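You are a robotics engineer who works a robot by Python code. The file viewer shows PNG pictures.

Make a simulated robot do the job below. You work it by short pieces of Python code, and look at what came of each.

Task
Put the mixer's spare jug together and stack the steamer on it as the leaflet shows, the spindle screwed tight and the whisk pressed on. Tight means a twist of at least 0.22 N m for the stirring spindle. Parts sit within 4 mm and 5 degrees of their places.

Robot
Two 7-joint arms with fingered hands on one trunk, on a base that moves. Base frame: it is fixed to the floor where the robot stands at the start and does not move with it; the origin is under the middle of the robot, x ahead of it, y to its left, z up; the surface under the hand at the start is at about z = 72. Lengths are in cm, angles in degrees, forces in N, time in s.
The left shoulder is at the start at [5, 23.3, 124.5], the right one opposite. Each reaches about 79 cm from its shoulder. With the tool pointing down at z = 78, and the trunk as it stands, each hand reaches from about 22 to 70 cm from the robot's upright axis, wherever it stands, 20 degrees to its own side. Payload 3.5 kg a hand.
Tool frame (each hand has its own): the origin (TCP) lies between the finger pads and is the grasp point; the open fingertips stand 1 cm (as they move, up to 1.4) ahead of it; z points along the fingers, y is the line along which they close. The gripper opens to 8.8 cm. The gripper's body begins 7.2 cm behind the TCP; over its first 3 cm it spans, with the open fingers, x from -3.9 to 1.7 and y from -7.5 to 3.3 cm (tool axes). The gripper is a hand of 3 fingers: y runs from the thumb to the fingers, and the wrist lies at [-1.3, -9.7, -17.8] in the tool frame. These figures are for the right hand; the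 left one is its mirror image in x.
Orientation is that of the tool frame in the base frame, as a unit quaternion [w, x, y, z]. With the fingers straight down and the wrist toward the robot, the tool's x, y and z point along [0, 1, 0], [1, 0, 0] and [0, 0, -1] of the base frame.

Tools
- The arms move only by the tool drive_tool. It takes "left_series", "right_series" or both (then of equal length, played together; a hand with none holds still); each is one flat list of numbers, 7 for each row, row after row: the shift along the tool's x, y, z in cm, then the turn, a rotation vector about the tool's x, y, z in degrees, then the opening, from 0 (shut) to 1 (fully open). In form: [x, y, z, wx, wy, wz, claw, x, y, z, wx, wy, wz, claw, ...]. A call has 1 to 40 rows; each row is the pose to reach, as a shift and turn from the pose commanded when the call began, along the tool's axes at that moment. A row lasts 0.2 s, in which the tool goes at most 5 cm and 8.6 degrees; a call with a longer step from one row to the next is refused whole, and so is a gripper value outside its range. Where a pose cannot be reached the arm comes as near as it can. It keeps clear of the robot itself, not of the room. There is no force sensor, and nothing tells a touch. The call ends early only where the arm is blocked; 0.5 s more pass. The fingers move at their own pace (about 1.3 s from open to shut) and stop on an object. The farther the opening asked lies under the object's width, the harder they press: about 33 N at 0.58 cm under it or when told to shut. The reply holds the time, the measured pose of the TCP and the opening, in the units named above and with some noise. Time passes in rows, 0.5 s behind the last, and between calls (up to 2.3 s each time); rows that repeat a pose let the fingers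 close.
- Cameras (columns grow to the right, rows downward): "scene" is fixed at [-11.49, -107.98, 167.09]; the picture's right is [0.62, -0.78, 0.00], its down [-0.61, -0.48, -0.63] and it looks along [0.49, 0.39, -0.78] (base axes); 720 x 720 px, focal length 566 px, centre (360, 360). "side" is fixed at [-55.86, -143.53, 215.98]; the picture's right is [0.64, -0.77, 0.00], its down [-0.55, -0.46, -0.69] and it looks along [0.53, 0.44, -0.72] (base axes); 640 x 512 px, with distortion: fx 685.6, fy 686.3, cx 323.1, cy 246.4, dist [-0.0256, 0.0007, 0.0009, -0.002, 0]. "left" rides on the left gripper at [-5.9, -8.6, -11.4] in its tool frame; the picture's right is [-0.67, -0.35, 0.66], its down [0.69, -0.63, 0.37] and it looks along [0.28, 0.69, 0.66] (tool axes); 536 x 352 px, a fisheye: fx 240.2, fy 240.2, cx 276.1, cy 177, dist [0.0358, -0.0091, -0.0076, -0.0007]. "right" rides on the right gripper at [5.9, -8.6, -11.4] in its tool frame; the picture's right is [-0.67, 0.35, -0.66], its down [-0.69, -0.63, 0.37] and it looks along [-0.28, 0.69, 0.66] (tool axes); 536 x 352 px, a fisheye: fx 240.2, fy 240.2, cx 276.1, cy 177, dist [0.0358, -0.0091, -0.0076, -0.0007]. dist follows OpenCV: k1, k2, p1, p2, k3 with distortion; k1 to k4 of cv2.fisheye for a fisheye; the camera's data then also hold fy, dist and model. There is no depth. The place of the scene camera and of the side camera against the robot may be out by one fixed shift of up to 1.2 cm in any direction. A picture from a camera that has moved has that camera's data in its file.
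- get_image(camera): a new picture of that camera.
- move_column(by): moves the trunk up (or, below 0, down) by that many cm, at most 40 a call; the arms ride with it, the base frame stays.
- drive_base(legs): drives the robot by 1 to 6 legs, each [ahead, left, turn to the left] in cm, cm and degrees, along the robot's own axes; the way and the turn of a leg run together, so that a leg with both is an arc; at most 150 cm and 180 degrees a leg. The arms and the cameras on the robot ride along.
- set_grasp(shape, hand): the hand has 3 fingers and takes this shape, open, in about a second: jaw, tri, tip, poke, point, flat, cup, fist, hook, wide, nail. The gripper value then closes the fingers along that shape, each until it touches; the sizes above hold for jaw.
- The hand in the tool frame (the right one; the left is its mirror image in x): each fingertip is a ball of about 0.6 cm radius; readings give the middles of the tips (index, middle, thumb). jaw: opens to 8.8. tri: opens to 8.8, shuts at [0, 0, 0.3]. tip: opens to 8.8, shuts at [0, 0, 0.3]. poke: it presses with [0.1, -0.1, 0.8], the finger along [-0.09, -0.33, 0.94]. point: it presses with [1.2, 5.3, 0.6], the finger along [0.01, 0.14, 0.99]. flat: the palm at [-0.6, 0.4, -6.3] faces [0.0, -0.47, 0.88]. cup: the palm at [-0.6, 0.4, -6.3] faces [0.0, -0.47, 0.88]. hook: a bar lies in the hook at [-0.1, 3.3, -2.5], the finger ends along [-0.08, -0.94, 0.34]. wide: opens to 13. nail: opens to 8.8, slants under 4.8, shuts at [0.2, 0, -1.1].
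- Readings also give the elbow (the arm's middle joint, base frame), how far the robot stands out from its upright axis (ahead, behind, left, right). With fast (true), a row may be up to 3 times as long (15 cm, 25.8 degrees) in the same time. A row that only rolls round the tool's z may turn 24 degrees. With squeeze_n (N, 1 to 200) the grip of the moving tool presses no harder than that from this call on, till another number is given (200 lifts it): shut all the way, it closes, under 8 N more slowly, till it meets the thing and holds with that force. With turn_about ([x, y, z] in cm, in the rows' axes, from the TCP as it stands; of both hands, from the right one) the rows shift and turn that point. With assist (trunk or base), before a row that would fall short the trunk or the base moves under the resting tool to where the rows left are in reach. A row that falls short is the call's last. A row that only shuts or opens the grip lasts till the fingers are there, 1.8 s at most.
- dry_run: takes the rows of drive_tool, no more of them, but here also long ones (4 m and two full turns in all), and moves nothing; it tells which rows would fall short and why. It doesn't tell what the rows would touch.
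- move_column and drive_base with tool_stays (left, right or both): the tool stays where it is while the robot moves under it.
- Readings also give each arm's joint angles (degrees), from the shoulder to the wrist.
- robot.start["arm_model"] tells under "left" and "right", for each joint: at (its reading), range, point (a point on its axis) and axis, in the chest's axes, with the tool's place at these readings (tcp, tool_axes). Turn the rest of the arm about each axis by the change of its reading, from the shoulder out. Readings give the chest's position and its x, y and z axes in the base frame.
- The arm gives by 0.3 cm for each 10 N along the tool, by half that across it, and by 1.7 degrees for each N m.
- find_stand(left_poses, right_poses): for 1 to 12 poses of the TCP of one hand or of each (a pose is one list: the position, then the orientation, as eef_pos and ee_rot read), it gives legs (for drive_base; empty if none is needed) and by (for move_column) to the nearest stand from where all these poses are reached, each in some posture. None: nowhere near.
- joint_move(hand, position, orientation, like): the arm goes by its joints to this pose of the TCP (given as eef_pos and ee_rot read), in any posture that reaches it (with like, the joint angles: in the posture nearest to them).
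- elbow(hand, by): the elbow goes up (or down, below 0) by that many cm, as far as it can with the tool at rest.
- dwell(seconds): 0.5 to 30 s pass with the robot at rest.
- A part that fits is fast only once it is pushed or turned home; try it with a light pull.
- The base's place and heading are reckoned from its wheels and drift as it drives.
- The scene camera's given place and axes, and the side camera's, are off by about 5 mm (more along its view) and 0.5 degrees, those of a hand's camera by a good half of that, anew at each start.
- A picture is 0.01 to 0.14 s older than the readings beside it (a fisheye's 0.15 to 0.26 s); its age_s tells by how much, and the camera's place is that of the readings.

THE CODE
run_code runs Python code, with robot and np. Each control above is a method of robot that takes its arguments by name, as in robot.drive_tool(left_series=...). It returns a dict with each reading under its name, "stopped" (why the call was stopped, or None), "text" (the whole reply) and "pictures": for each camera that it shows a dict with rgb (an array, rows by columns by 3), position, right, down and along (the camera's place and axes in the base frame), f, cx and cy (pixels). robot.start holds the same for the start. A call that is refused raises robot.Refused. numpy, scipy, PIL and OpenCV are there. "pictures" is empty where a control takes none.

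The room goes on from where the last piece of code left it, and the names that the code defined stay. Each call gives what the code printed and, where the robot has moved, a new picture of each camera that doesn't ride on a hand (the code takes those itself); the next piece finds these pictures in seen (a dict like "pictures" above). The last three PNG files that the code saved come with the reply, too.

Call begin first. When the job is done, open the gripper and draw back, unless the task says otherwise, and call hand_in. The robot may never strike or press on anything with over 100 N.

Request:
begin()

```text
The code runs in /workdir/runs/start0.
clock: 0.0
left_eef_pos: [55.33, -9.13, 113.15]
left_ee_rot: [-0.002, 0.707, 0.707, 0.0]
left_finger_gap: 8.77
left_shape: jaw
left_fingertips: [[-0.49, 5.0, 0.21], [0.87, 5.01, 0.31], [0.01, -5.03, 0.03]]
left_joint angles: [100.7, 17.1, -68.8, 70.1, 91.3, -102.7, 105.6]
left_elbow: [34.65, 18.73, 128.09]
right_eef_pos: [34.19, -37.92, 95.82]
right_ee_rot: [-0.001, 0.707, 0.708, -0.001]
right_finger_gap: 8.73
right_shape: jaw
right_fingertips: [[0.52, 4.86, 0.2], [-0.91, 4.98, 0.26], [0.0, -4.98, 0.15]]
right_joint angles: [-22.7, 103.0, -2.1, 134.4, 51.1, -45.6, 81.8]
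right_elbow: [4.27, -53.74, 128.48]
trunk travel left (down, up): [-30.1, 15.4]
robot x, y, heading: [-0.13, 0.09, 0.1]
stands out: [61.7, 23.0, 30.0, 61.1]
chest position: [-0.68, -0.26, 122.53]
chest axes: [[0.9978, 0.0001, -0.0666], [0.0, 1.0, 0.0019], [0.0666, -0.0019, 0.9978]]
at 0 s; pictures: scene, side
```

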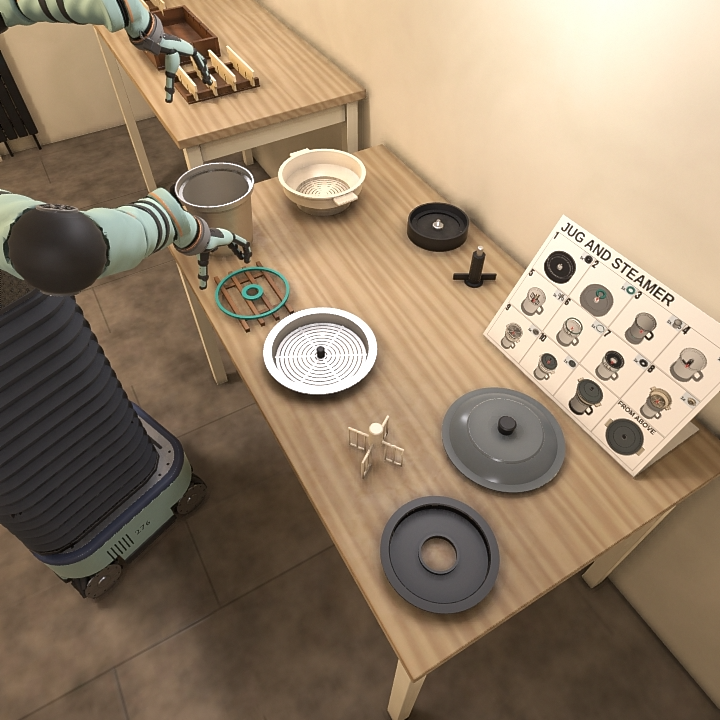

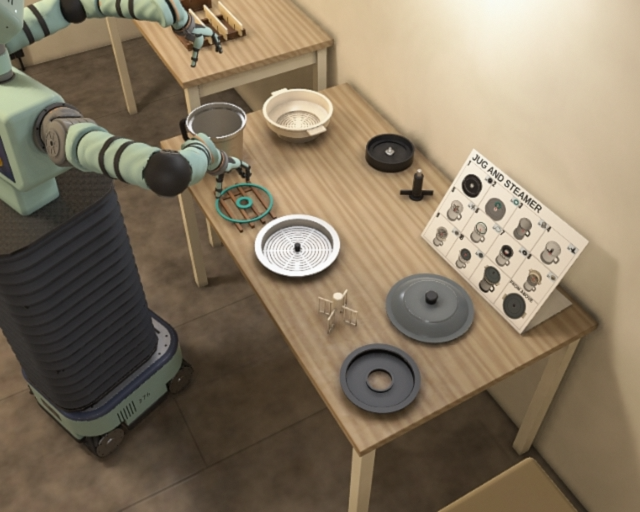

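```python
import cv2, os, json
from PIL import Image
print(robot.start.keys())
print(robot.start['arm_model'])
for k,v in robot.start['pictures'].items():
    print(k,{a:(b if a!='rgb' else b.shape) for a,b in v.items()})
def save(name,rgb,scale=1):
    im=Image.fromarray(np.asarray(rgb).astype(np.uint8))
    if scale!=1: im=im.resize((int(im.width*scale),int(im.height*scale)),Image.LANCZOS)
    im.save(name)
s=robot.start['pictures']['scene']['rgb']
save('leaf.png',s[200:490,470:720],4)
l=robot.get_image(camera='left'); r=robot.get_image(camera='right')
print(l.keys()); print({a:(b if a!='rgb' else b.shape) for a,b in l['pictures']['left'].items()})
save('l.png',l['pictures']['left']['rgb'],2);save('r.png',r['pictures']['right']['rgb'],2)
```

```text
dict_keys(['stopped', 'text', 'clock', 'left_eef_pos', 'left_ee_rot', 'left_finger_gap', 'left_shape', 'left_fingertips', 'left_joint angles', 'left_elbow', 'right_eef_pos', 'right_ee_rot', 'right_finger_gap', 'right_shape', 'right_fingertips', 'right_joint angles', 'right_elbow', 'trunk travel left (down, up)', 'robot x, y, heading', 'stands out', 'chest position', 'chest axes', 'pictures', 'arm_model'])
{'left': {'at': [100.73, 17.08, -68.79, 70.11, 91.34, -102.7, 105.57], 'range': [[-66.0, 170.0], [-23.0, 147.0], [-147.0, 147.0], [2.0, 144.0], [-164.0, 164.0], [-164.0, 164.0], [-172.0, 172.0]], 'point': [[3.73, 17.53, 0.07], [5.68, 23.58, 2.32], [14.55, 23.06, 3.95], [35.06, 19.0, 7.92], [40.25, 11.08, 9.47], [45.48, -7.49, 11.85], [49.08, -7.5, 7.69]], 'axis': [[0.0005, -0.9559, -0.2937], [-0.1883, -0.2886, 0.9388], [-0.9821, 0.0566, -0.1796], [0.1751, -0.0768, -0.9816], [-0.2689, 0.9553, -0.1227], [-0.958, 0.2323, -0.1684], [-0.6545, 0.0022, 0.7561]], 'slides': [False, False, False, False, False, False, False], 'tcp':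 [56.35, -8.81, -5.23], 'tool_axes': [[0.0003, 1.0, -0.0026], [0.9977, -0.0001, 0.0677], [0.0677, -0.0026, -0.9977]]}, 'right': {'at': [-22.68, 102.98, -2.08, 134.45, 51.09, -45.58, 81.84], 'range': [[-66.0, 170.0], [-23.0, 147.0], [-147.0, 147.0], [2.0, 144.0], [-164.0, 164.0], [-164.0, 164.0], [-172.0, 172.0]], 'point': [[3.72, -17.07, 0.14], [2.96, -23.76, 0.3], [2.69, -32.55, 2.39], [4.71, -53.4, 6.13], [12.61, -50.22, 1.71], [25.62, -38.68, -6.98], [29.21, -38.68, -11.14]], 'axis': [[-0.0008, -0.9548, 0.2973], [-0.9235, 0.1148, 0.3662], [-0.0289, -0.9723, 0.2318], [0.416, 0.1991, 0.8873], [0.6691, 0.5937, -0.4469], [0.9759, -0.1201, 0.1824], [0.6538, -0.0011, -0.7566]], 'slides': [False, False, False, False, False, False, False], 'tcp': [36.47, -37.44, -24.08], 'tool_axes': [[-0.0023, 1.0, -0.0035], [0.9978, 0.0025, 0.0668], [0.0668, -0.0033, -0.9978]]}}
scene {'position': array([ -11.49, -107.98,  167.09]), 'right': array([ 0.6212, -0.7836,  0.    ]), 'down': array([-0.6109, -0.4843, -0.6263]), 'along': array([ 0.4907,  0.3891, -0.7796]), 'f': 566.1, 'cx': 360.0, 'cy': 360.0, 'age_s': 0.034, 'rgb': (720, 720, 3)}
right {'position': array([ 25.65, -31.9 , 107.08]), 'right': array([ 0.3519, -0.6688,  0.6549]), 'down': array([-0.6282, -0.6875, -0.3644]), 'along': array([ 0.6939, -0.2832, -0.6621]), 'f': 240.2, 'cx': 276.1, 'cy': 177.0, 'fy': 240.2, 'dist': array([ 0.0358, -0.0091, -0.0076, -0.0007]), 'model': 'fisheye', 'age_s': 0.213, 'rgb': (352, 536, 3)}
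left {'position': array([ 46.88, -15.18, 124.71]), 'right': array([-0.3493, -0.6697, -0.6552]), 'down': array([-0.63  ,  0.6856, -0.3648]), 'along': array([ 0.6936,  0.2853, -0.6614]), 'f': 240.2, 'cx': 276.1, 'cy': 177.0, 'fy': 240.2, 'dist': array([ 0.0358, -0.0091, -0.0076, -0.0007]), 'model': 'fisheye', 'age_s': 0.171, 'rgb': (352, 536, 3)}
side {'position': array([ -55.86, -143.53,  215.98]), 'right': array([ 0.6389, -0.7693,  0.    ]), 'down': array([-0.5534, -0.4596, -0.6946]), 'along': array([ 0.5343,  0.4438, -0.7194]), 'f': 685.6, 'cx': 323.1, 'cy': 246.4, 'fy': 686.3, 'dist': array([-0.0256,  0.0007,  0.0009, -0.002 ,  0.    ]), 'model': 'radial', 'age_s': 0.032, 'rgb': (512, 640, 3)}
dict_keys(['stopped', 'text', 'taken', 'pictures'])
{'position': array([ 46.88, -15.18, 124.71]), 'right': array([-0.3493, -0.6697, -0.6552]), 'down': array([-0.63  ,  0.6856, -0.3648]), 'along': array([ 0.6936,  0.2853, -0.6614]), 'f': 240.2, 'cx': 276.1, 'cy': 177.0, 'fy': 240.2, 'dist': array([ 0.0358, -0.0091, -0.0076, -0.0007]), 'model': 'fisheye', 'age_s': 0.171, 'rgb': (352, 536, 3)}
at 0 s; pictures: leaf.png, l.png, r.png
```

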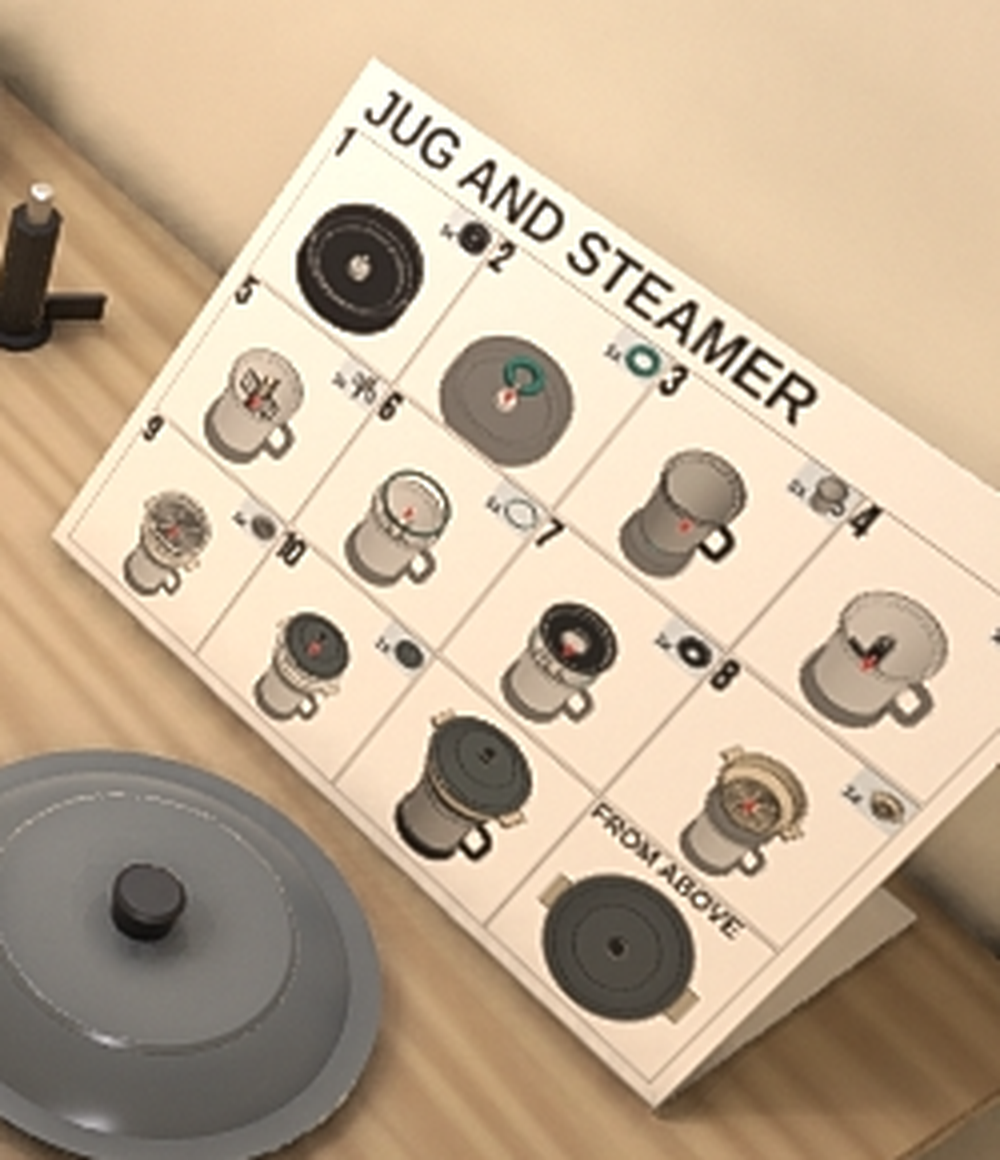

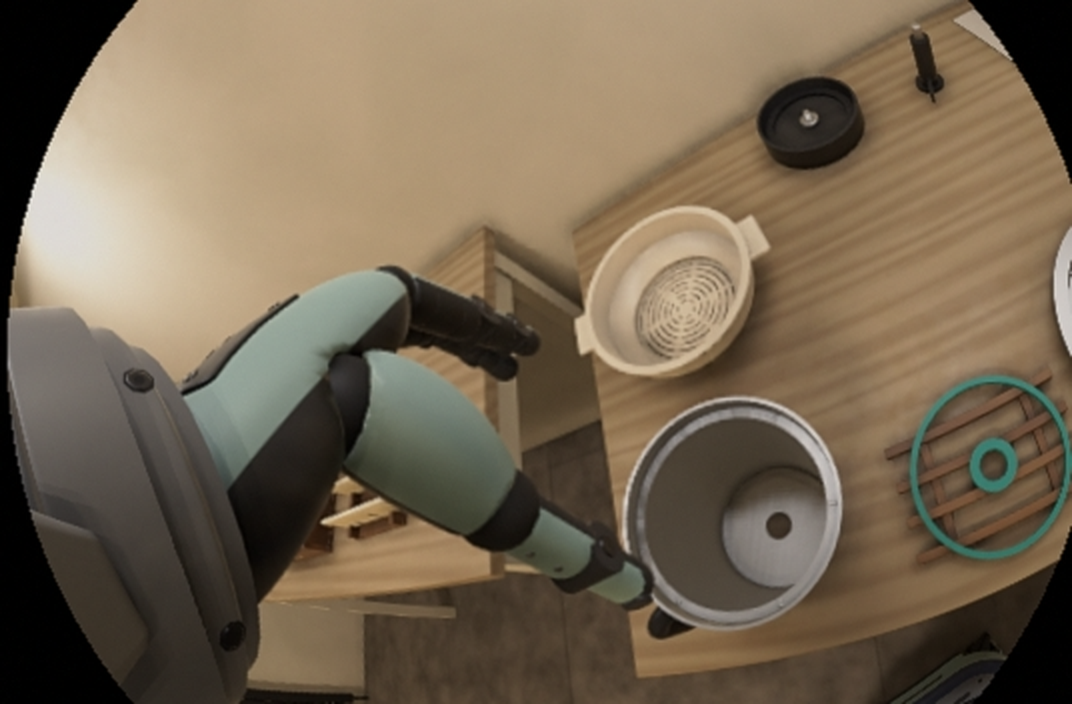

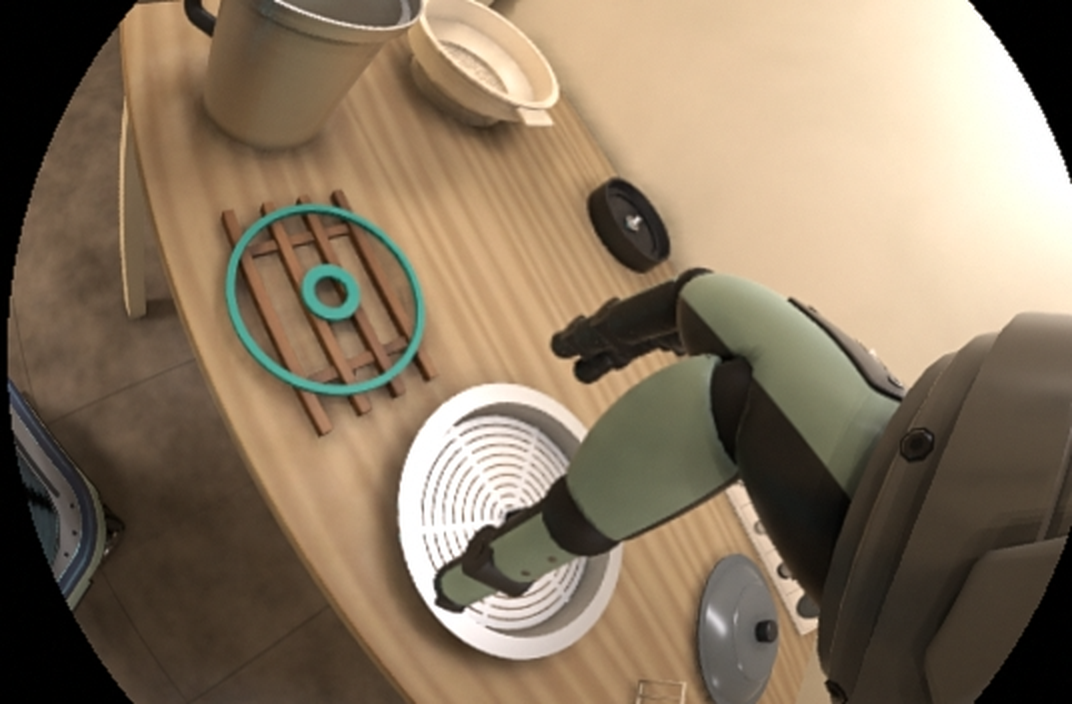

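```python
import time
lib='''
import numpy as np, cv2
from PIL import Image, ImageDraw
from scipy.spatial.transform import Rotation as Rot
from scipy.optimize import least_squares
def camR(c): return np.array([c['right'],c['down'],c['along']],float)
def proj(c,P):
    P=np.atleast_2d(np.asarray(P,float)); Q=(P-np.array(c['position']))@camR(c).T
    m=c.get('model'); fx=c['f']; fy=c.get('fy',fx)
    if m=='fisheye':
        r=np.hypot(Q[:,0],Q[:,1])+1e-12; th=np.arctan2(r,Q[:,2]); k=c['dist']
        td=th*(1+k[0]*th**2+k[1]*th**4+k[2]*th**6+k[3]*th**8)
        x=Q[:,0]/r*td; y=Q[:,1]/r*td
    else:
        x=Q[:,0]/Q[:,2]; y=Q[:,1]/Q[:,2]
        if m=='radial':
            k1,k2,p1,p2,k3=c['dist']; r2=x*x+y*y; g=1+k1*r2+k2*r2**2+k3*r2**3
            x,y=x*g+2*p1*x*y+p2*(r2+2*x*x), y*g+p1*(r2+2*y*y)+2*p2*x*y
    return np.stack([fx*x+c['cx'],fy*y+c['cy']],1)
def rays(c,uv):
    uv=np.atleast_2d(np.asarray(uv,float)); fx=c['f']; fy=c.get('fy',fx); m=c.get('model')
    x=(uv[:,0]-c['cx'])/fx; y=(uv[:,1]-c['cy'])/fy
    if m=='fisheye':
        td=np.hypot(x,y)+1e-12; th=td.copy(); k=c['dist']
        for i in range(20): th=td/(1+k[0]*th**2+k[1]*th**4+k[2]*th**6+k[3]*th**8)
        d=np.stack([x/td*np.sin(th),y/td*np.sin(th),np.cos(th)],1)
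    else:
        if m=='radial':
            k1,k2,p1,p2,k3=c['dist']; x0,y0=x.copy(),y.copy()
            for i in range(20):
                r2=x*x+y*y; g=1+k1*r2+k2*r2**2+k3*r2**3
                x,y=(x0-2*p1*x*y-p2*(r2+2*x*x))/g,(y0-p1*(r2+2*y*y)-2*p2*x*y)/g
        d=np.stack([x,y,np.ones_like(x)],1)
    d=d@camR(c); return d/np.linalg.norm(d,axis=1,keepdims=True)
def onz(c,uv,z):
    d=rays(c,uv); p=np.array(c['position'],float); t=(z-p[2])/d[:,2]
    return (p+d*t[:,None]).squeeze()
def tri(*obs):
    A=np.zeros((3,3)); b=np.zeros(3); L=[]
    for c,uv in obs:
        d=rays(c,uv)[0]; p=np.array(c['position'],float); M=np.eye(3)-np.outer(d,d); A+=M; b+=M@p; L.append((p,M))
    X=np.linalg.solve(A,b); return X.round(2),[round(float(np.linalg.norm(M@(X-p))),2) for p,M in L]
def save(name,rgb,scale=1):
    im=Image.fromarray(np.asarray(rgb).astype(np.uint8))
    if scale!=1: im=im.resize((int(im.width*scale),int(im.height*scale)),Image.LANCZOS)
    im.save(name)
def crop(name,c,x0,y0,x1,y1,s=4,pts=None,grid=True,gamma=1.0):
    a=c['rgb'][y0:y1,x0:x1]
    if gamma!=1: a=(255*(a/255.)**gamma).astype(np.uint8)
    im=Image.fromarray(a); im=im.resize((int(im.width*s),int(im.height*s)),Image.BICUBIC); d=ImageDraw.Draw(im)
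    if grid:
        st=10 if s>=5 else (20 if s>=3 else 50)
        for x in range((x0//st+1)*st,x1,st): X=(x-x0+.5)*s; d.line([(X,0),(X,8)],fill=(255,255,0)); d.text((X-8,9),str(x),fill=(255,0,255))
        for y in range((y0//st+1)*st,y1,st): Y=(y-y0+.5)*s; d.line([(0,Y),(8,Y)],fill=(255,255,0)); d.text((10,Y-5),str(y),fill=(255,0,255))
    if pts is not None:
        cols=[(255,0,0),(0,255,0),(0,120,255),(255,255,0),(255,0,255),(0,255,255)]
        for i,P in enumerate(pts):
            for u,v in proj(c,P):
                X=(u-x0+.5)*s;Y=(v-y0+.5)*s; r=1 if len(np.atleast_2d(P))>4 else 2.5; d.ellipse([X-r,Y-r,X+r,Y+r],fill=cols[i%6])
    if name: im.save(name)
    return im
def circ(c,r,n=72):
    a=np.linspace(0,2*np.pi,n,endpoint=False); return np.array(c,float)+r*np.stack([np.cos(a),np.sin(a),0*a],1)
def q2R(q): return Rot.from_quat([q[1],q[2],q[3],q[0]]).as_matrix()
def R2q(R):
    q=Rot.from_matrix(R).as_quat(); return [float(q[3]),float(q[0]),float(q[1]),float(q[2])]
def rot(ax,deg):
    v={'x':[1,0,0],'y':[0,1,0],'z':[0,0,1]}.get(ax) if isinstance(ax,str) else ax
    v=np.array(v,float); return Rot.from_rotvec(v/np.linalg.norm(v)*np.radians(deg)).as_matrix()
RD=np.array([[0,1,0],[1,0,0],[0,0,-1.]])
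def down(yaw): return rot('z',yaw)@RD
'''
open('lib.py','w').write(lib); exec(lib)
P0=robot.start['pictures']; sc,sd,L0,R0=P0['scene'],P0['side'],P0['left'],P0['right']
np.set_printoptions(precision=2,suppress=True)
print('stud',tri((sc,(438,222)),(L0,(404,57)),(R0,(318,110))))
print('spindle top',tri((sc,(480,247)),(L0,(457.5,13.5))))
print('small seal',tri((sc,(252.5,291.5)),(L0,(497,232.5)),(R0,(165.5,146))))
print('jug hole',onz(L0,(389,262.5),72.5))
print('lid knob',tri((sc,(507,422)),(R0,(385,315))))
for n,uv in dict(tray=(320,356),whisk=(376,450),jlid=(437,556),slid=(504,442),tableNR=(417,661),tableFR=(719,465),tableFL=(381,144),leafBL=(484,335),leafBR=(634,476)).items(): print(n,onz(sc,uv,72))
crop('a.png',sc,150,130,390,400,4); crop('b.png',sc,330,370,580,620,4); crop('c.png',sc,390,190,510,300,8,gamma=.6)
```

```text
stud (array([ 97.39, -47.97,  73.32]), [0.31, 0.2, 0.38])
spindle top (array([ 86.76, -65.82,  80.81]), [0.09, 0.09])
small seal (array([ 48.41, -26.92,  71.96]), [0.64, 0.48, 0.38])
jug hole [58.62 -5.83 72.5 ]
lid knob (array([ 50.79, -93.84,  76.44]), [0.21, 0.21])
tray [ 43.85 -53.04  72.  ]
whisk [ 32.98 -76.62  72.  ]
jlid [ 23.22 -97.02  72.  ]
slid [ 49.72 -94.91  72.  ]
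tableNR [   8.03 -103.48   72.  ]
tableFR [  70.39 -128.96   72.  ]
tableFL [119.87 -12.15  72.  ]
leafBL [ 71.18 -77.78  72.  ]
leafBR [  58.28 -117.34   72.  ]
at 0 s; pictures: a.png, b.png, c.png
```

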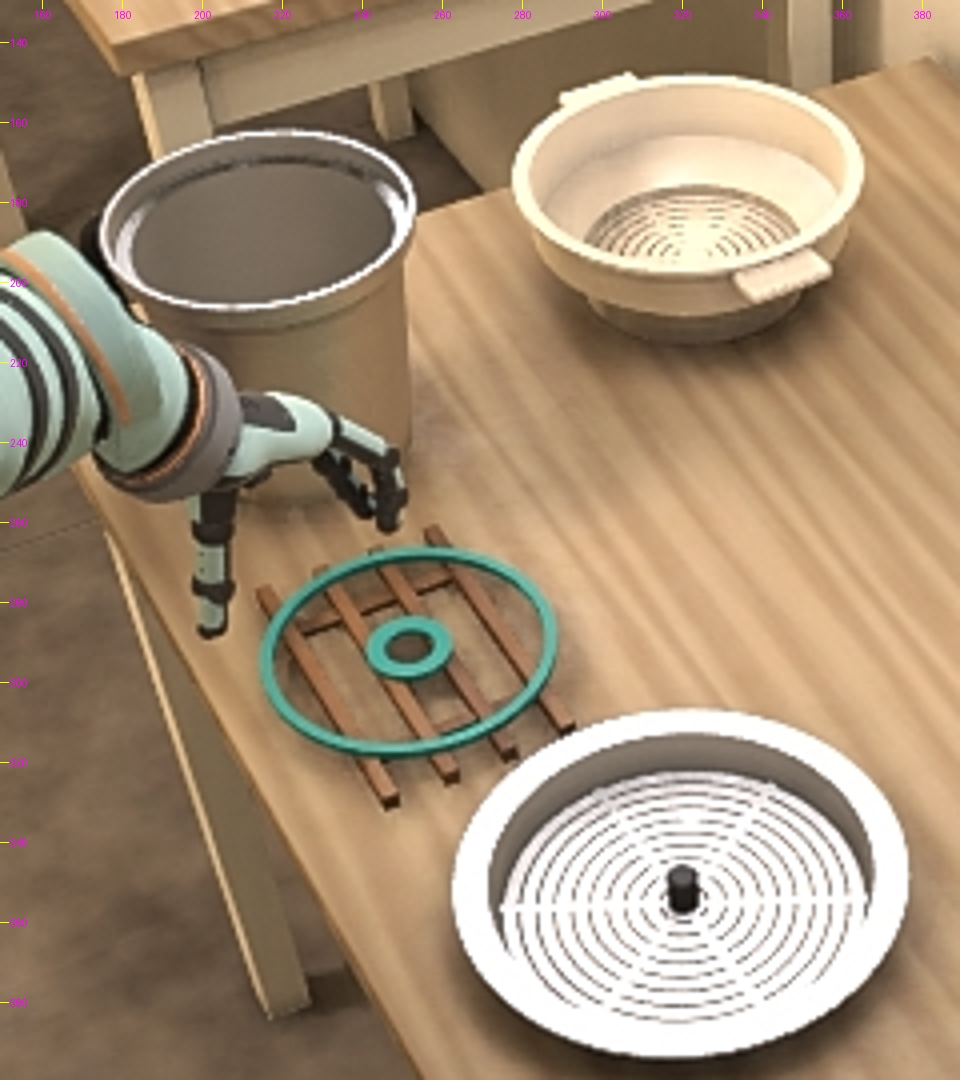

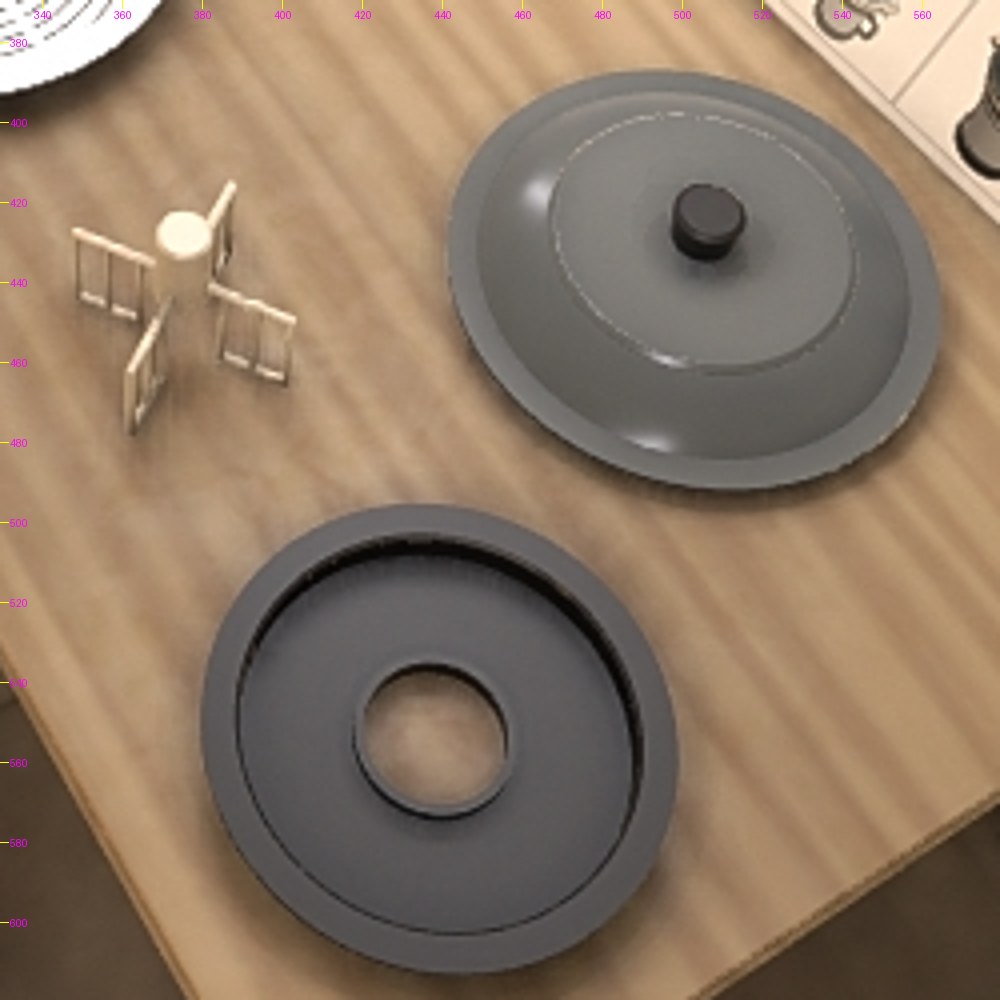

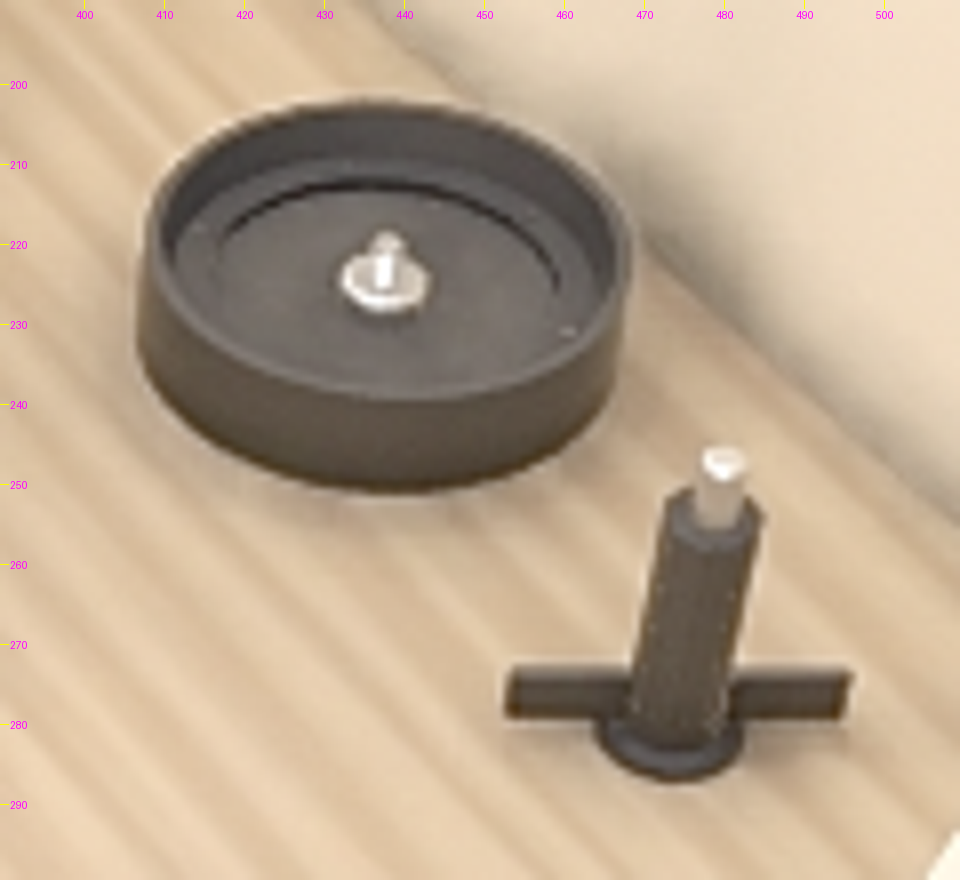

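```python
print('table corner far-left',tri((sc,(381,144)),(L0,(286.5,116.5))))
print('trivet corner',tri((sc,(247.2,329.5)),(R0,(162,215.5))))
print('trivet corner',tri((sc,(215,277)),(R0,(114,106)),(L0,(460,279))))
print('wheels',onz(sc,(104,592),0),onz(sc,(192,512),0), onz(sc,(190,465),20),onz(sc,(90,572),20))
print('legs',onz(sc,(400,718),0),onz(sc,(221,383),0),onz(sc,(592,587),0))
print('near-left corner',onz(L0,(319,338),70), onz(sd,(162,141),70),onz(sd,(360,450),70),onz(sd,(598,324),70),onz(sd,(345,84),70))
print('other table',tri((sc,(178,145)),(sd,(180,84))),onz(sc,(178,145),72),onz(sc,(366,90),72))
for p in [(97,-48,76),(87,-66,80)]:
    for yaw in (-22,):
        for h in ('left','right'):
            try: print(p,h,robot.find_stand(**{h+'_poses':[list(p)+R2q(down(yaw))]})['text'])
            except Exception as e: print(e)
crop('a.png',sc,0,250,260,620,3); crop('b.png',sd,0,0,320,480,2.5)
```

```text
table corner far-left (array([126.27,  -7.64,  67.85]), [0.39, 0.39])
trivet corner (array([ 39.94, -33.99,  70.45]), [0.34, 0.34])
trivet corner (array([ 46.71, -15.52,  71.5 ]), [0.65, 0.45, 0.39])
wheels [-18.03 -20.11   0.  ] [ 13.6  -21.31   0.  ] [ 19.85 -20.2   20.  ] [-16.47 -23.64  20.  ]
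legs [   9.58 -104.08    0.  ] [53.55  8.63  0.  ] [  69.61 -128.44    0.  ]
near-left corner [53.12 19.31 70.  ] [55.96 22.2  70.  ] [   7.91 -101.65   70.  ] [  77.52 -128.71   70.  ] [124.7   -4.55  70.  ]
other table (array([96.12, 60.98, 56.59]), [0.67, 0.67]) [80.31 36.82 72.  ] [144.46  12.99  72.  ]
(97, -48, 76) left legs: [[22.5, -15.0, 0.0], [0.0, 0.0, -60.0]]
by: -20.0
(97, -48, 76) right legs: [[22.5, -15.0, 0.0], [0.0, 0.0, 30.0]]
by: -20.0
(87, -66, 80) left legs: [[15.0, -30.0, 0.0], [0.0, 0.0, -60.0]]
by: -20.0
(87, -66, 80) right legs: [[22.5, -15.0, 0.0], [0.0, 0.0, 15.0]]
by: -20.0
at 0 s; pictures: scene, side, a.png, b.png
```

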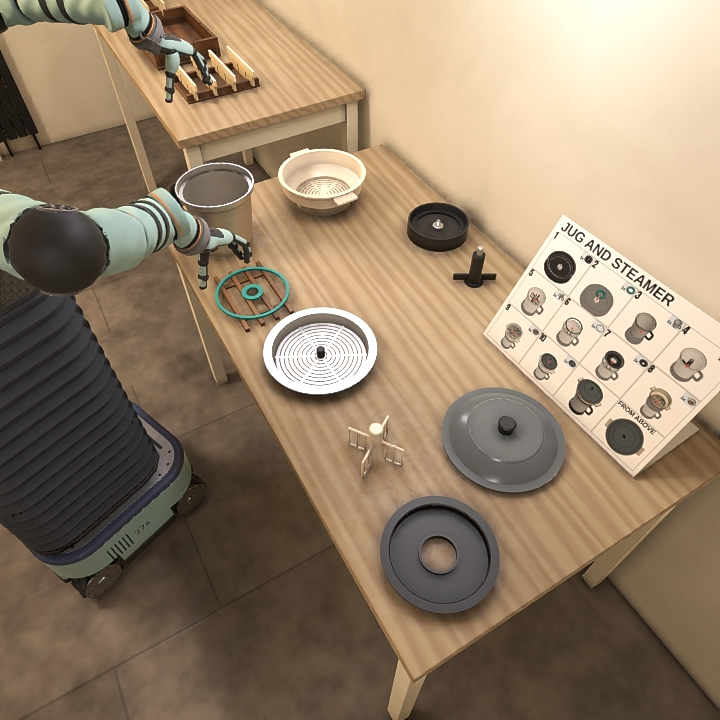

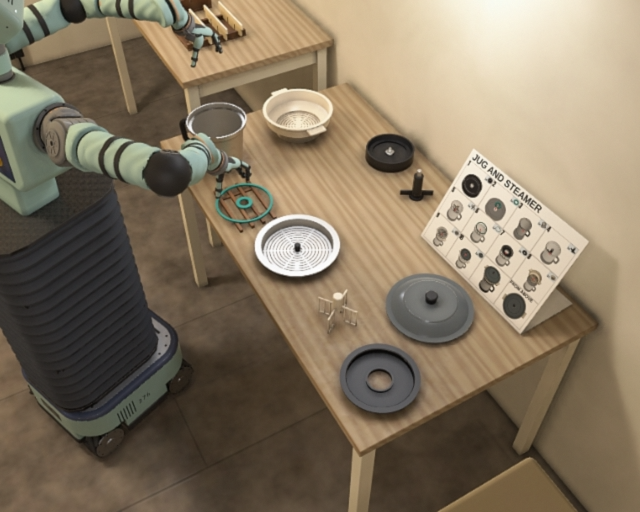

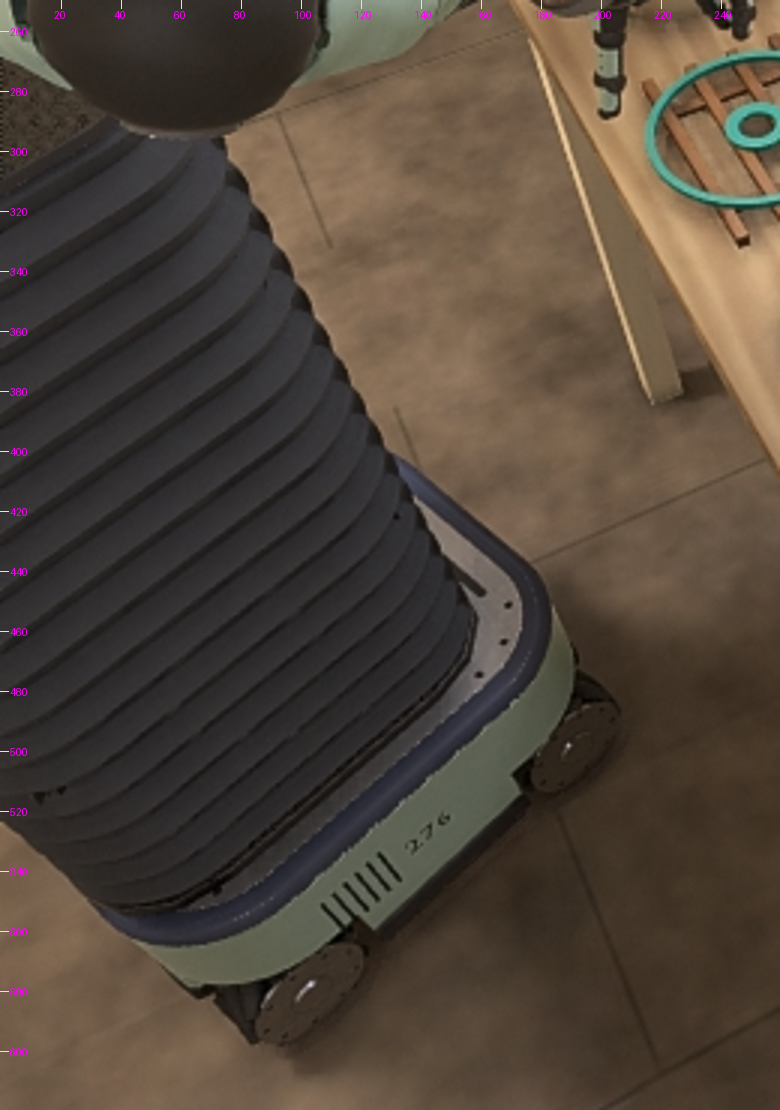

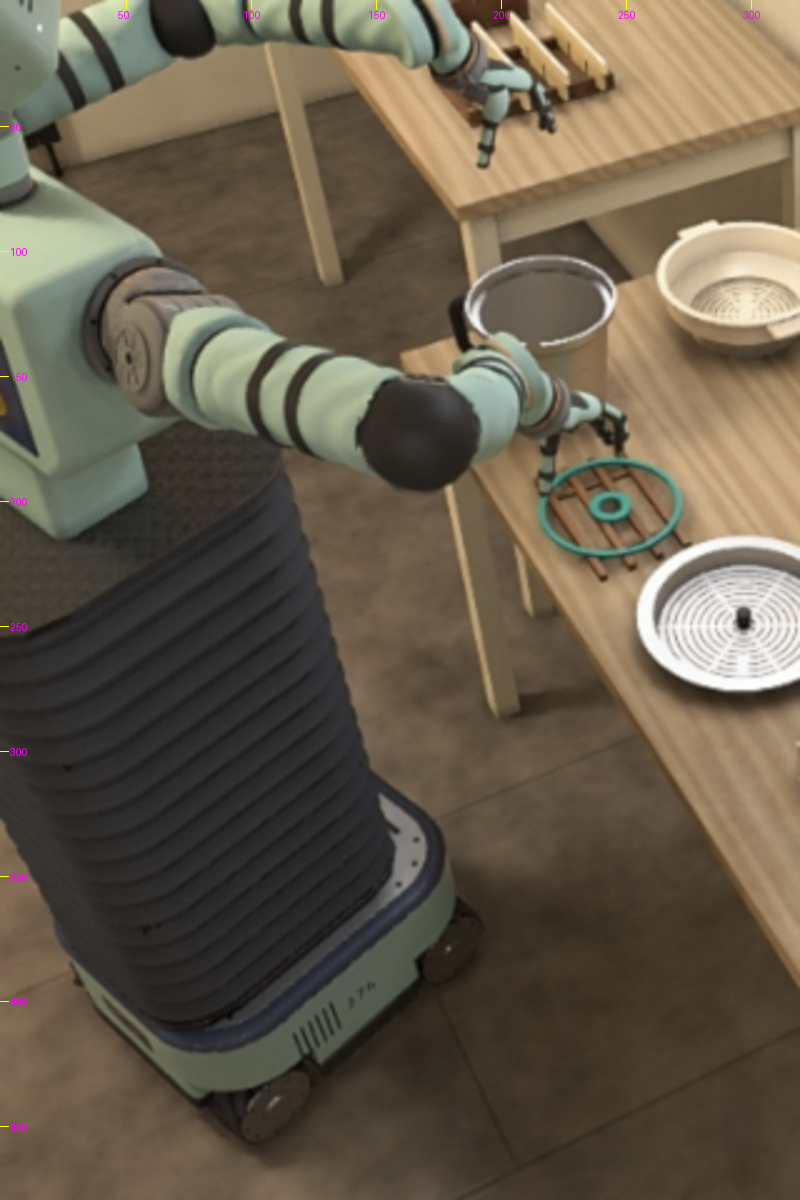

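```python
lib2='''
ST={'last':None}
CMD={}; GR={'left':1.0,'right':1.0}
def upd(r):
    if 'left_eef_pos' in r: ST['last']=r
    if r.get('stopped'): print('STOPPED:',r['stopped'])
    return r
def meas(h,r=None):
    r=r or ST['last']; return np.array(r[h+'_eef_pos'],float), q2R(r[h+'_ee_rot'])
def sync(h=None):
    for k in ([h] if h else ['left','right']): CMD[k]=meas(k)
def show(h=None):
    r=ST['last']
    for k in ([h] if h else ['left','right']):
        p,R=meas(k); cp,cR=CMD[k]
        print(k,'p',p,'err',p-cp,'rerr',np.degrees(Rot.from_matrix(R@cR.T).as_rotvec()),'gap',r[k+'_finger_gap'],'q',r[k+'_joint angles'],'elb',r[k+'_elbow'])
def interp(p0,R0,p1,R1,step,rstep,n=None):
    rv=Rot.from_matrix(R0.T@R1).as_rotvec()
    if n is None: n=max(1,int(np.ceil(np.linalg.norm(p1-p0)/step-1e-6)),int(np.ceil(np.degrees(np.linalg.norm(rv))/rstep-1e-6)))
    return [(p0+(p1-p0)*i/n, R0@Rot.from_rotvec(rv*i/n).as_matrix()) for i in range(1,n+1)]
def rows_of(h,poses,grips):
    p0,R0=CMD[h]; out=[]
    for (p,R),g in zip(poses,grips):
        out+=list(R0.T@(p-p0))+list(np.degrees(Rot.from_matrix(R0.T@R).as_rotvec()))+[g]
    return [float(x) for x in out]
def play(h,poses,g=None,chunk=20,**kw):
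    gs=[GR[h]]*len(poses) if g is None else (list(g) if hasattr(g,'__len__') else [g]*len(poses))
    for i in range(0,len(poses),chunk):
        r=upd(robot.drive_tool(**{h+'_series':rows_of(h,poses[i:i+chunk],gs[i:i+chunk])},**kw))
        CMD[h]=poses[i:i+chunk][-1]; GR[h]=gs[i:i+chunk][-1]
        if r.get('stopped') or 'short' in r['text']:
            print(r['text']); sync(h); raise RuntimeError('stopped')
    return r
def go(h,p=None,R=None,g=None,step=3.5,rstep=7,d=None,**kw):
    p0,R0=CMD[h]; p=p0 if p is None else np.array(p,float); R=R0 if R is None else R
    if d is not None: p=p+np.array(d,float)
    return play(h,interp(p0,R0,p,R,step,rstep),g,**kw)
def grip(h,g,n=1,**kw): return play(h,[CMD[h]]*n,g,**kw)
def dry(h,wps,step=8,rstep=15):
    p0,R0=CMD[h]; poses=[]
    for p,R in wps:
        p=np.array(p,float); poses+=interp(p0,R0,p,R,step,rstep); p0,R0=p,R
    r=robot.dry_run(**{h+'_series':rows_of(h,poses,[GR[h]]*len(poses))}); print(len(poses),'rows:',r['text']); return r
def pic(c): return robot.get_image(camera=c)['pictures'][c]
def rest(t=0.5): return upd(robot.dwell(seconds=t))
'''
open('lib2.py','w').write(lib2); exec(lib2)
upd(robot.start); sync()
r=go('right',[38,-30,110]); print(r['text']); print(r['pictures'].keys()); show()
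```

```text
clock: 2.3
left_eef_pos: [55.35, -9.12, 113.14]
left_ee_rot: [-0.002, 0.707, 0.707, 0.0]
left_finger_gap: 8.77
left_shape: jaw
left_fingertips: [[-0.49, 5.0, 0.21], [0.87, 5.01, 0.31], [0.01, -5.03, 0.03]]
left_joint angles: [100.7, 16.9, -68.8, 69.9, 91.3, -102.7, 105.5]
left_elbow: [34.42, 18.84, 128.28]
right_eef_pos: [37.78, -29.86, 109.97]
right_ee_rot: [-0.002, 0.707, 0.708, -0.001]
right_finger_gap: 8.74
right_shape: jaw
right_fingertips: [[0.52, 4.86, 0.2], [-0.91, 4.98, 0.26], [0.0, -4.98, 0.15]]
right_joint angles: [-15.3, 121.7, 20.7, 136.8, 89.1, -56.0, 84.5]
right_elbow: [7.98, -49.41, 138.07]
right joints allow a turn about the tool's z of: [70.0, -70.0]
trunk travel left (down, up): [-30.1, 15.4]
robot x, y, heading: [-0.13, 0.09, 0.1]
stands out: [61.7, 23.0, 30.1, 57.4]
chest position: [-0.84, -0.21, 122.6]
chest axes: [[0.9978, 0.0001, -0.066], [0.0, 1.0, 0.0015], [0.066, -0.0015, 0.9978]]
dict_keys([])
left p [ 55.35  -9.12 113.14] err [ 0.02  0.01 -0.01] rerr [0. 0. 0.] gap 8.77 q [100.7, 16.9, -68.8, 69.9, 91.3, -102.7, 105.5] elb [34.42, 18.84, 128.28]
right p [ 37.78 -29.86 109.97] err [-0.22  0.14 -0.03] rerr [ 0.08  0.08 -0.  ] gap 8.74 q [-15.3, 121.7, 20.7, 136.8, 89.1, -56.0, 84.5] elb [7.98, -49.41, 138.07]
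at 2 s; pictures: scene, side
```

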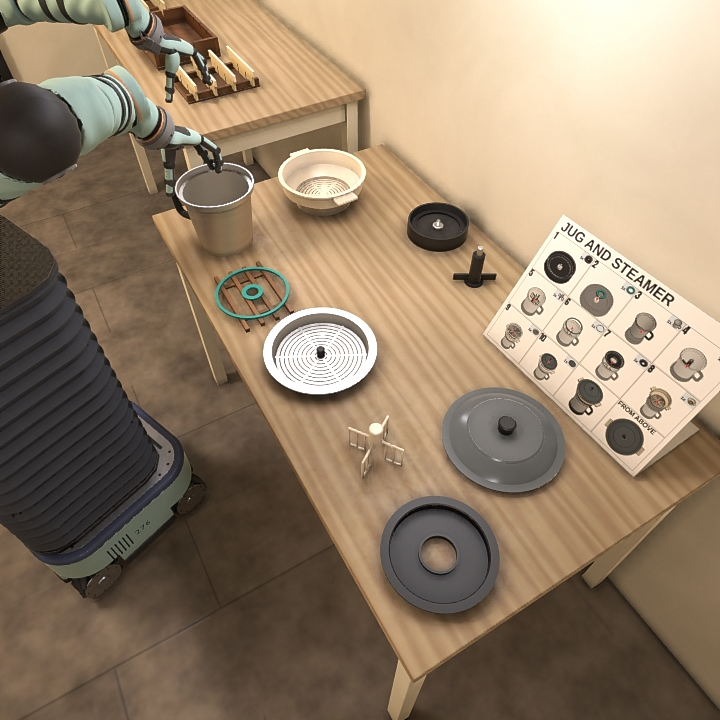

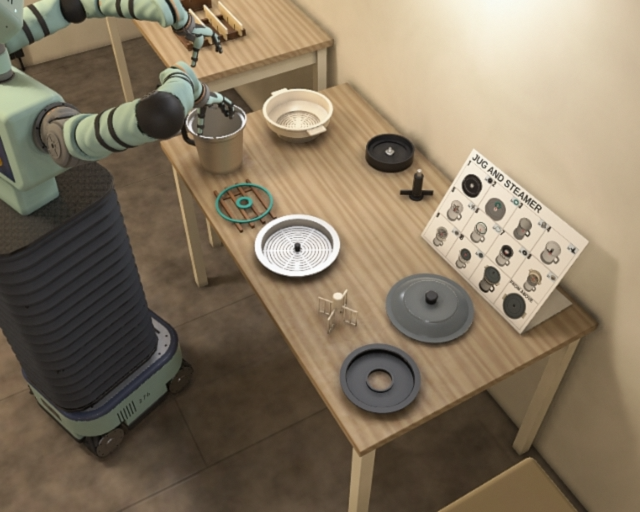

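```python
assert ST['last']['right_eef_pos'][2]>105
r=upd(robot.drive_base(legs=[[0,0,-22],[19,-22,0]])); print(r['text']); sync()
l=pic('left'); rr=pic('right'); save('l.png',l['rgb'],2); save('r.png',rr['rgb'],2)
```

```text
clock: 6.0
left_eef_pos: [56.12, -57.6, 113.3]
left_ee_rot: [-0.001, 0.834, 0.552, 0.001]
left_finger_gap: 8.77
left_shape: jaw
left_fingertips: [[-0.49, 5.0, 0.21], [0.87, 5.01, 0.31], [0.01, -5.03, 0.03]]
left_joint angles: [100.7, 17.0, -68.8, 70.1, 91.3, -102.7, 105.6]
left_elbow: [48.0, -23.77, 128.49]
right_eef_pos: [32.05, -69.79, 109.98]
right_ee_rot: [-0.003, 0.833, 0.553, 0.0]
right_finger_gap: 8.74
right_shape: jaw
right_fingertips: [[0.52, 4.86, 0.2], [-0.91, 4.98, 0.26], [0.0, -4.98, 0.15]]
right_joint angles: [-15.3, 121.7, 20.7, 136.9, 89.1, -56.0, 84.6]
right_elbow: [-2.85, -76.28, 138.14]
trunk travel left (down, up): [-30.1, 15.3]
robot x, y, heading: [8.79, -27.52, -22.9]
stands out: [61.8, 25.7, 29.9, 57.5]
chest position: [8.02, -27.53, 122.74]
chest axes: [[0.9192, -0.3881, -0.0667], [0.3891, 0.9212, 0.0025], [0.0604, -0.0282, 0.9978]]
at 6 s; pictures: scene, side, l.png, r.png
```

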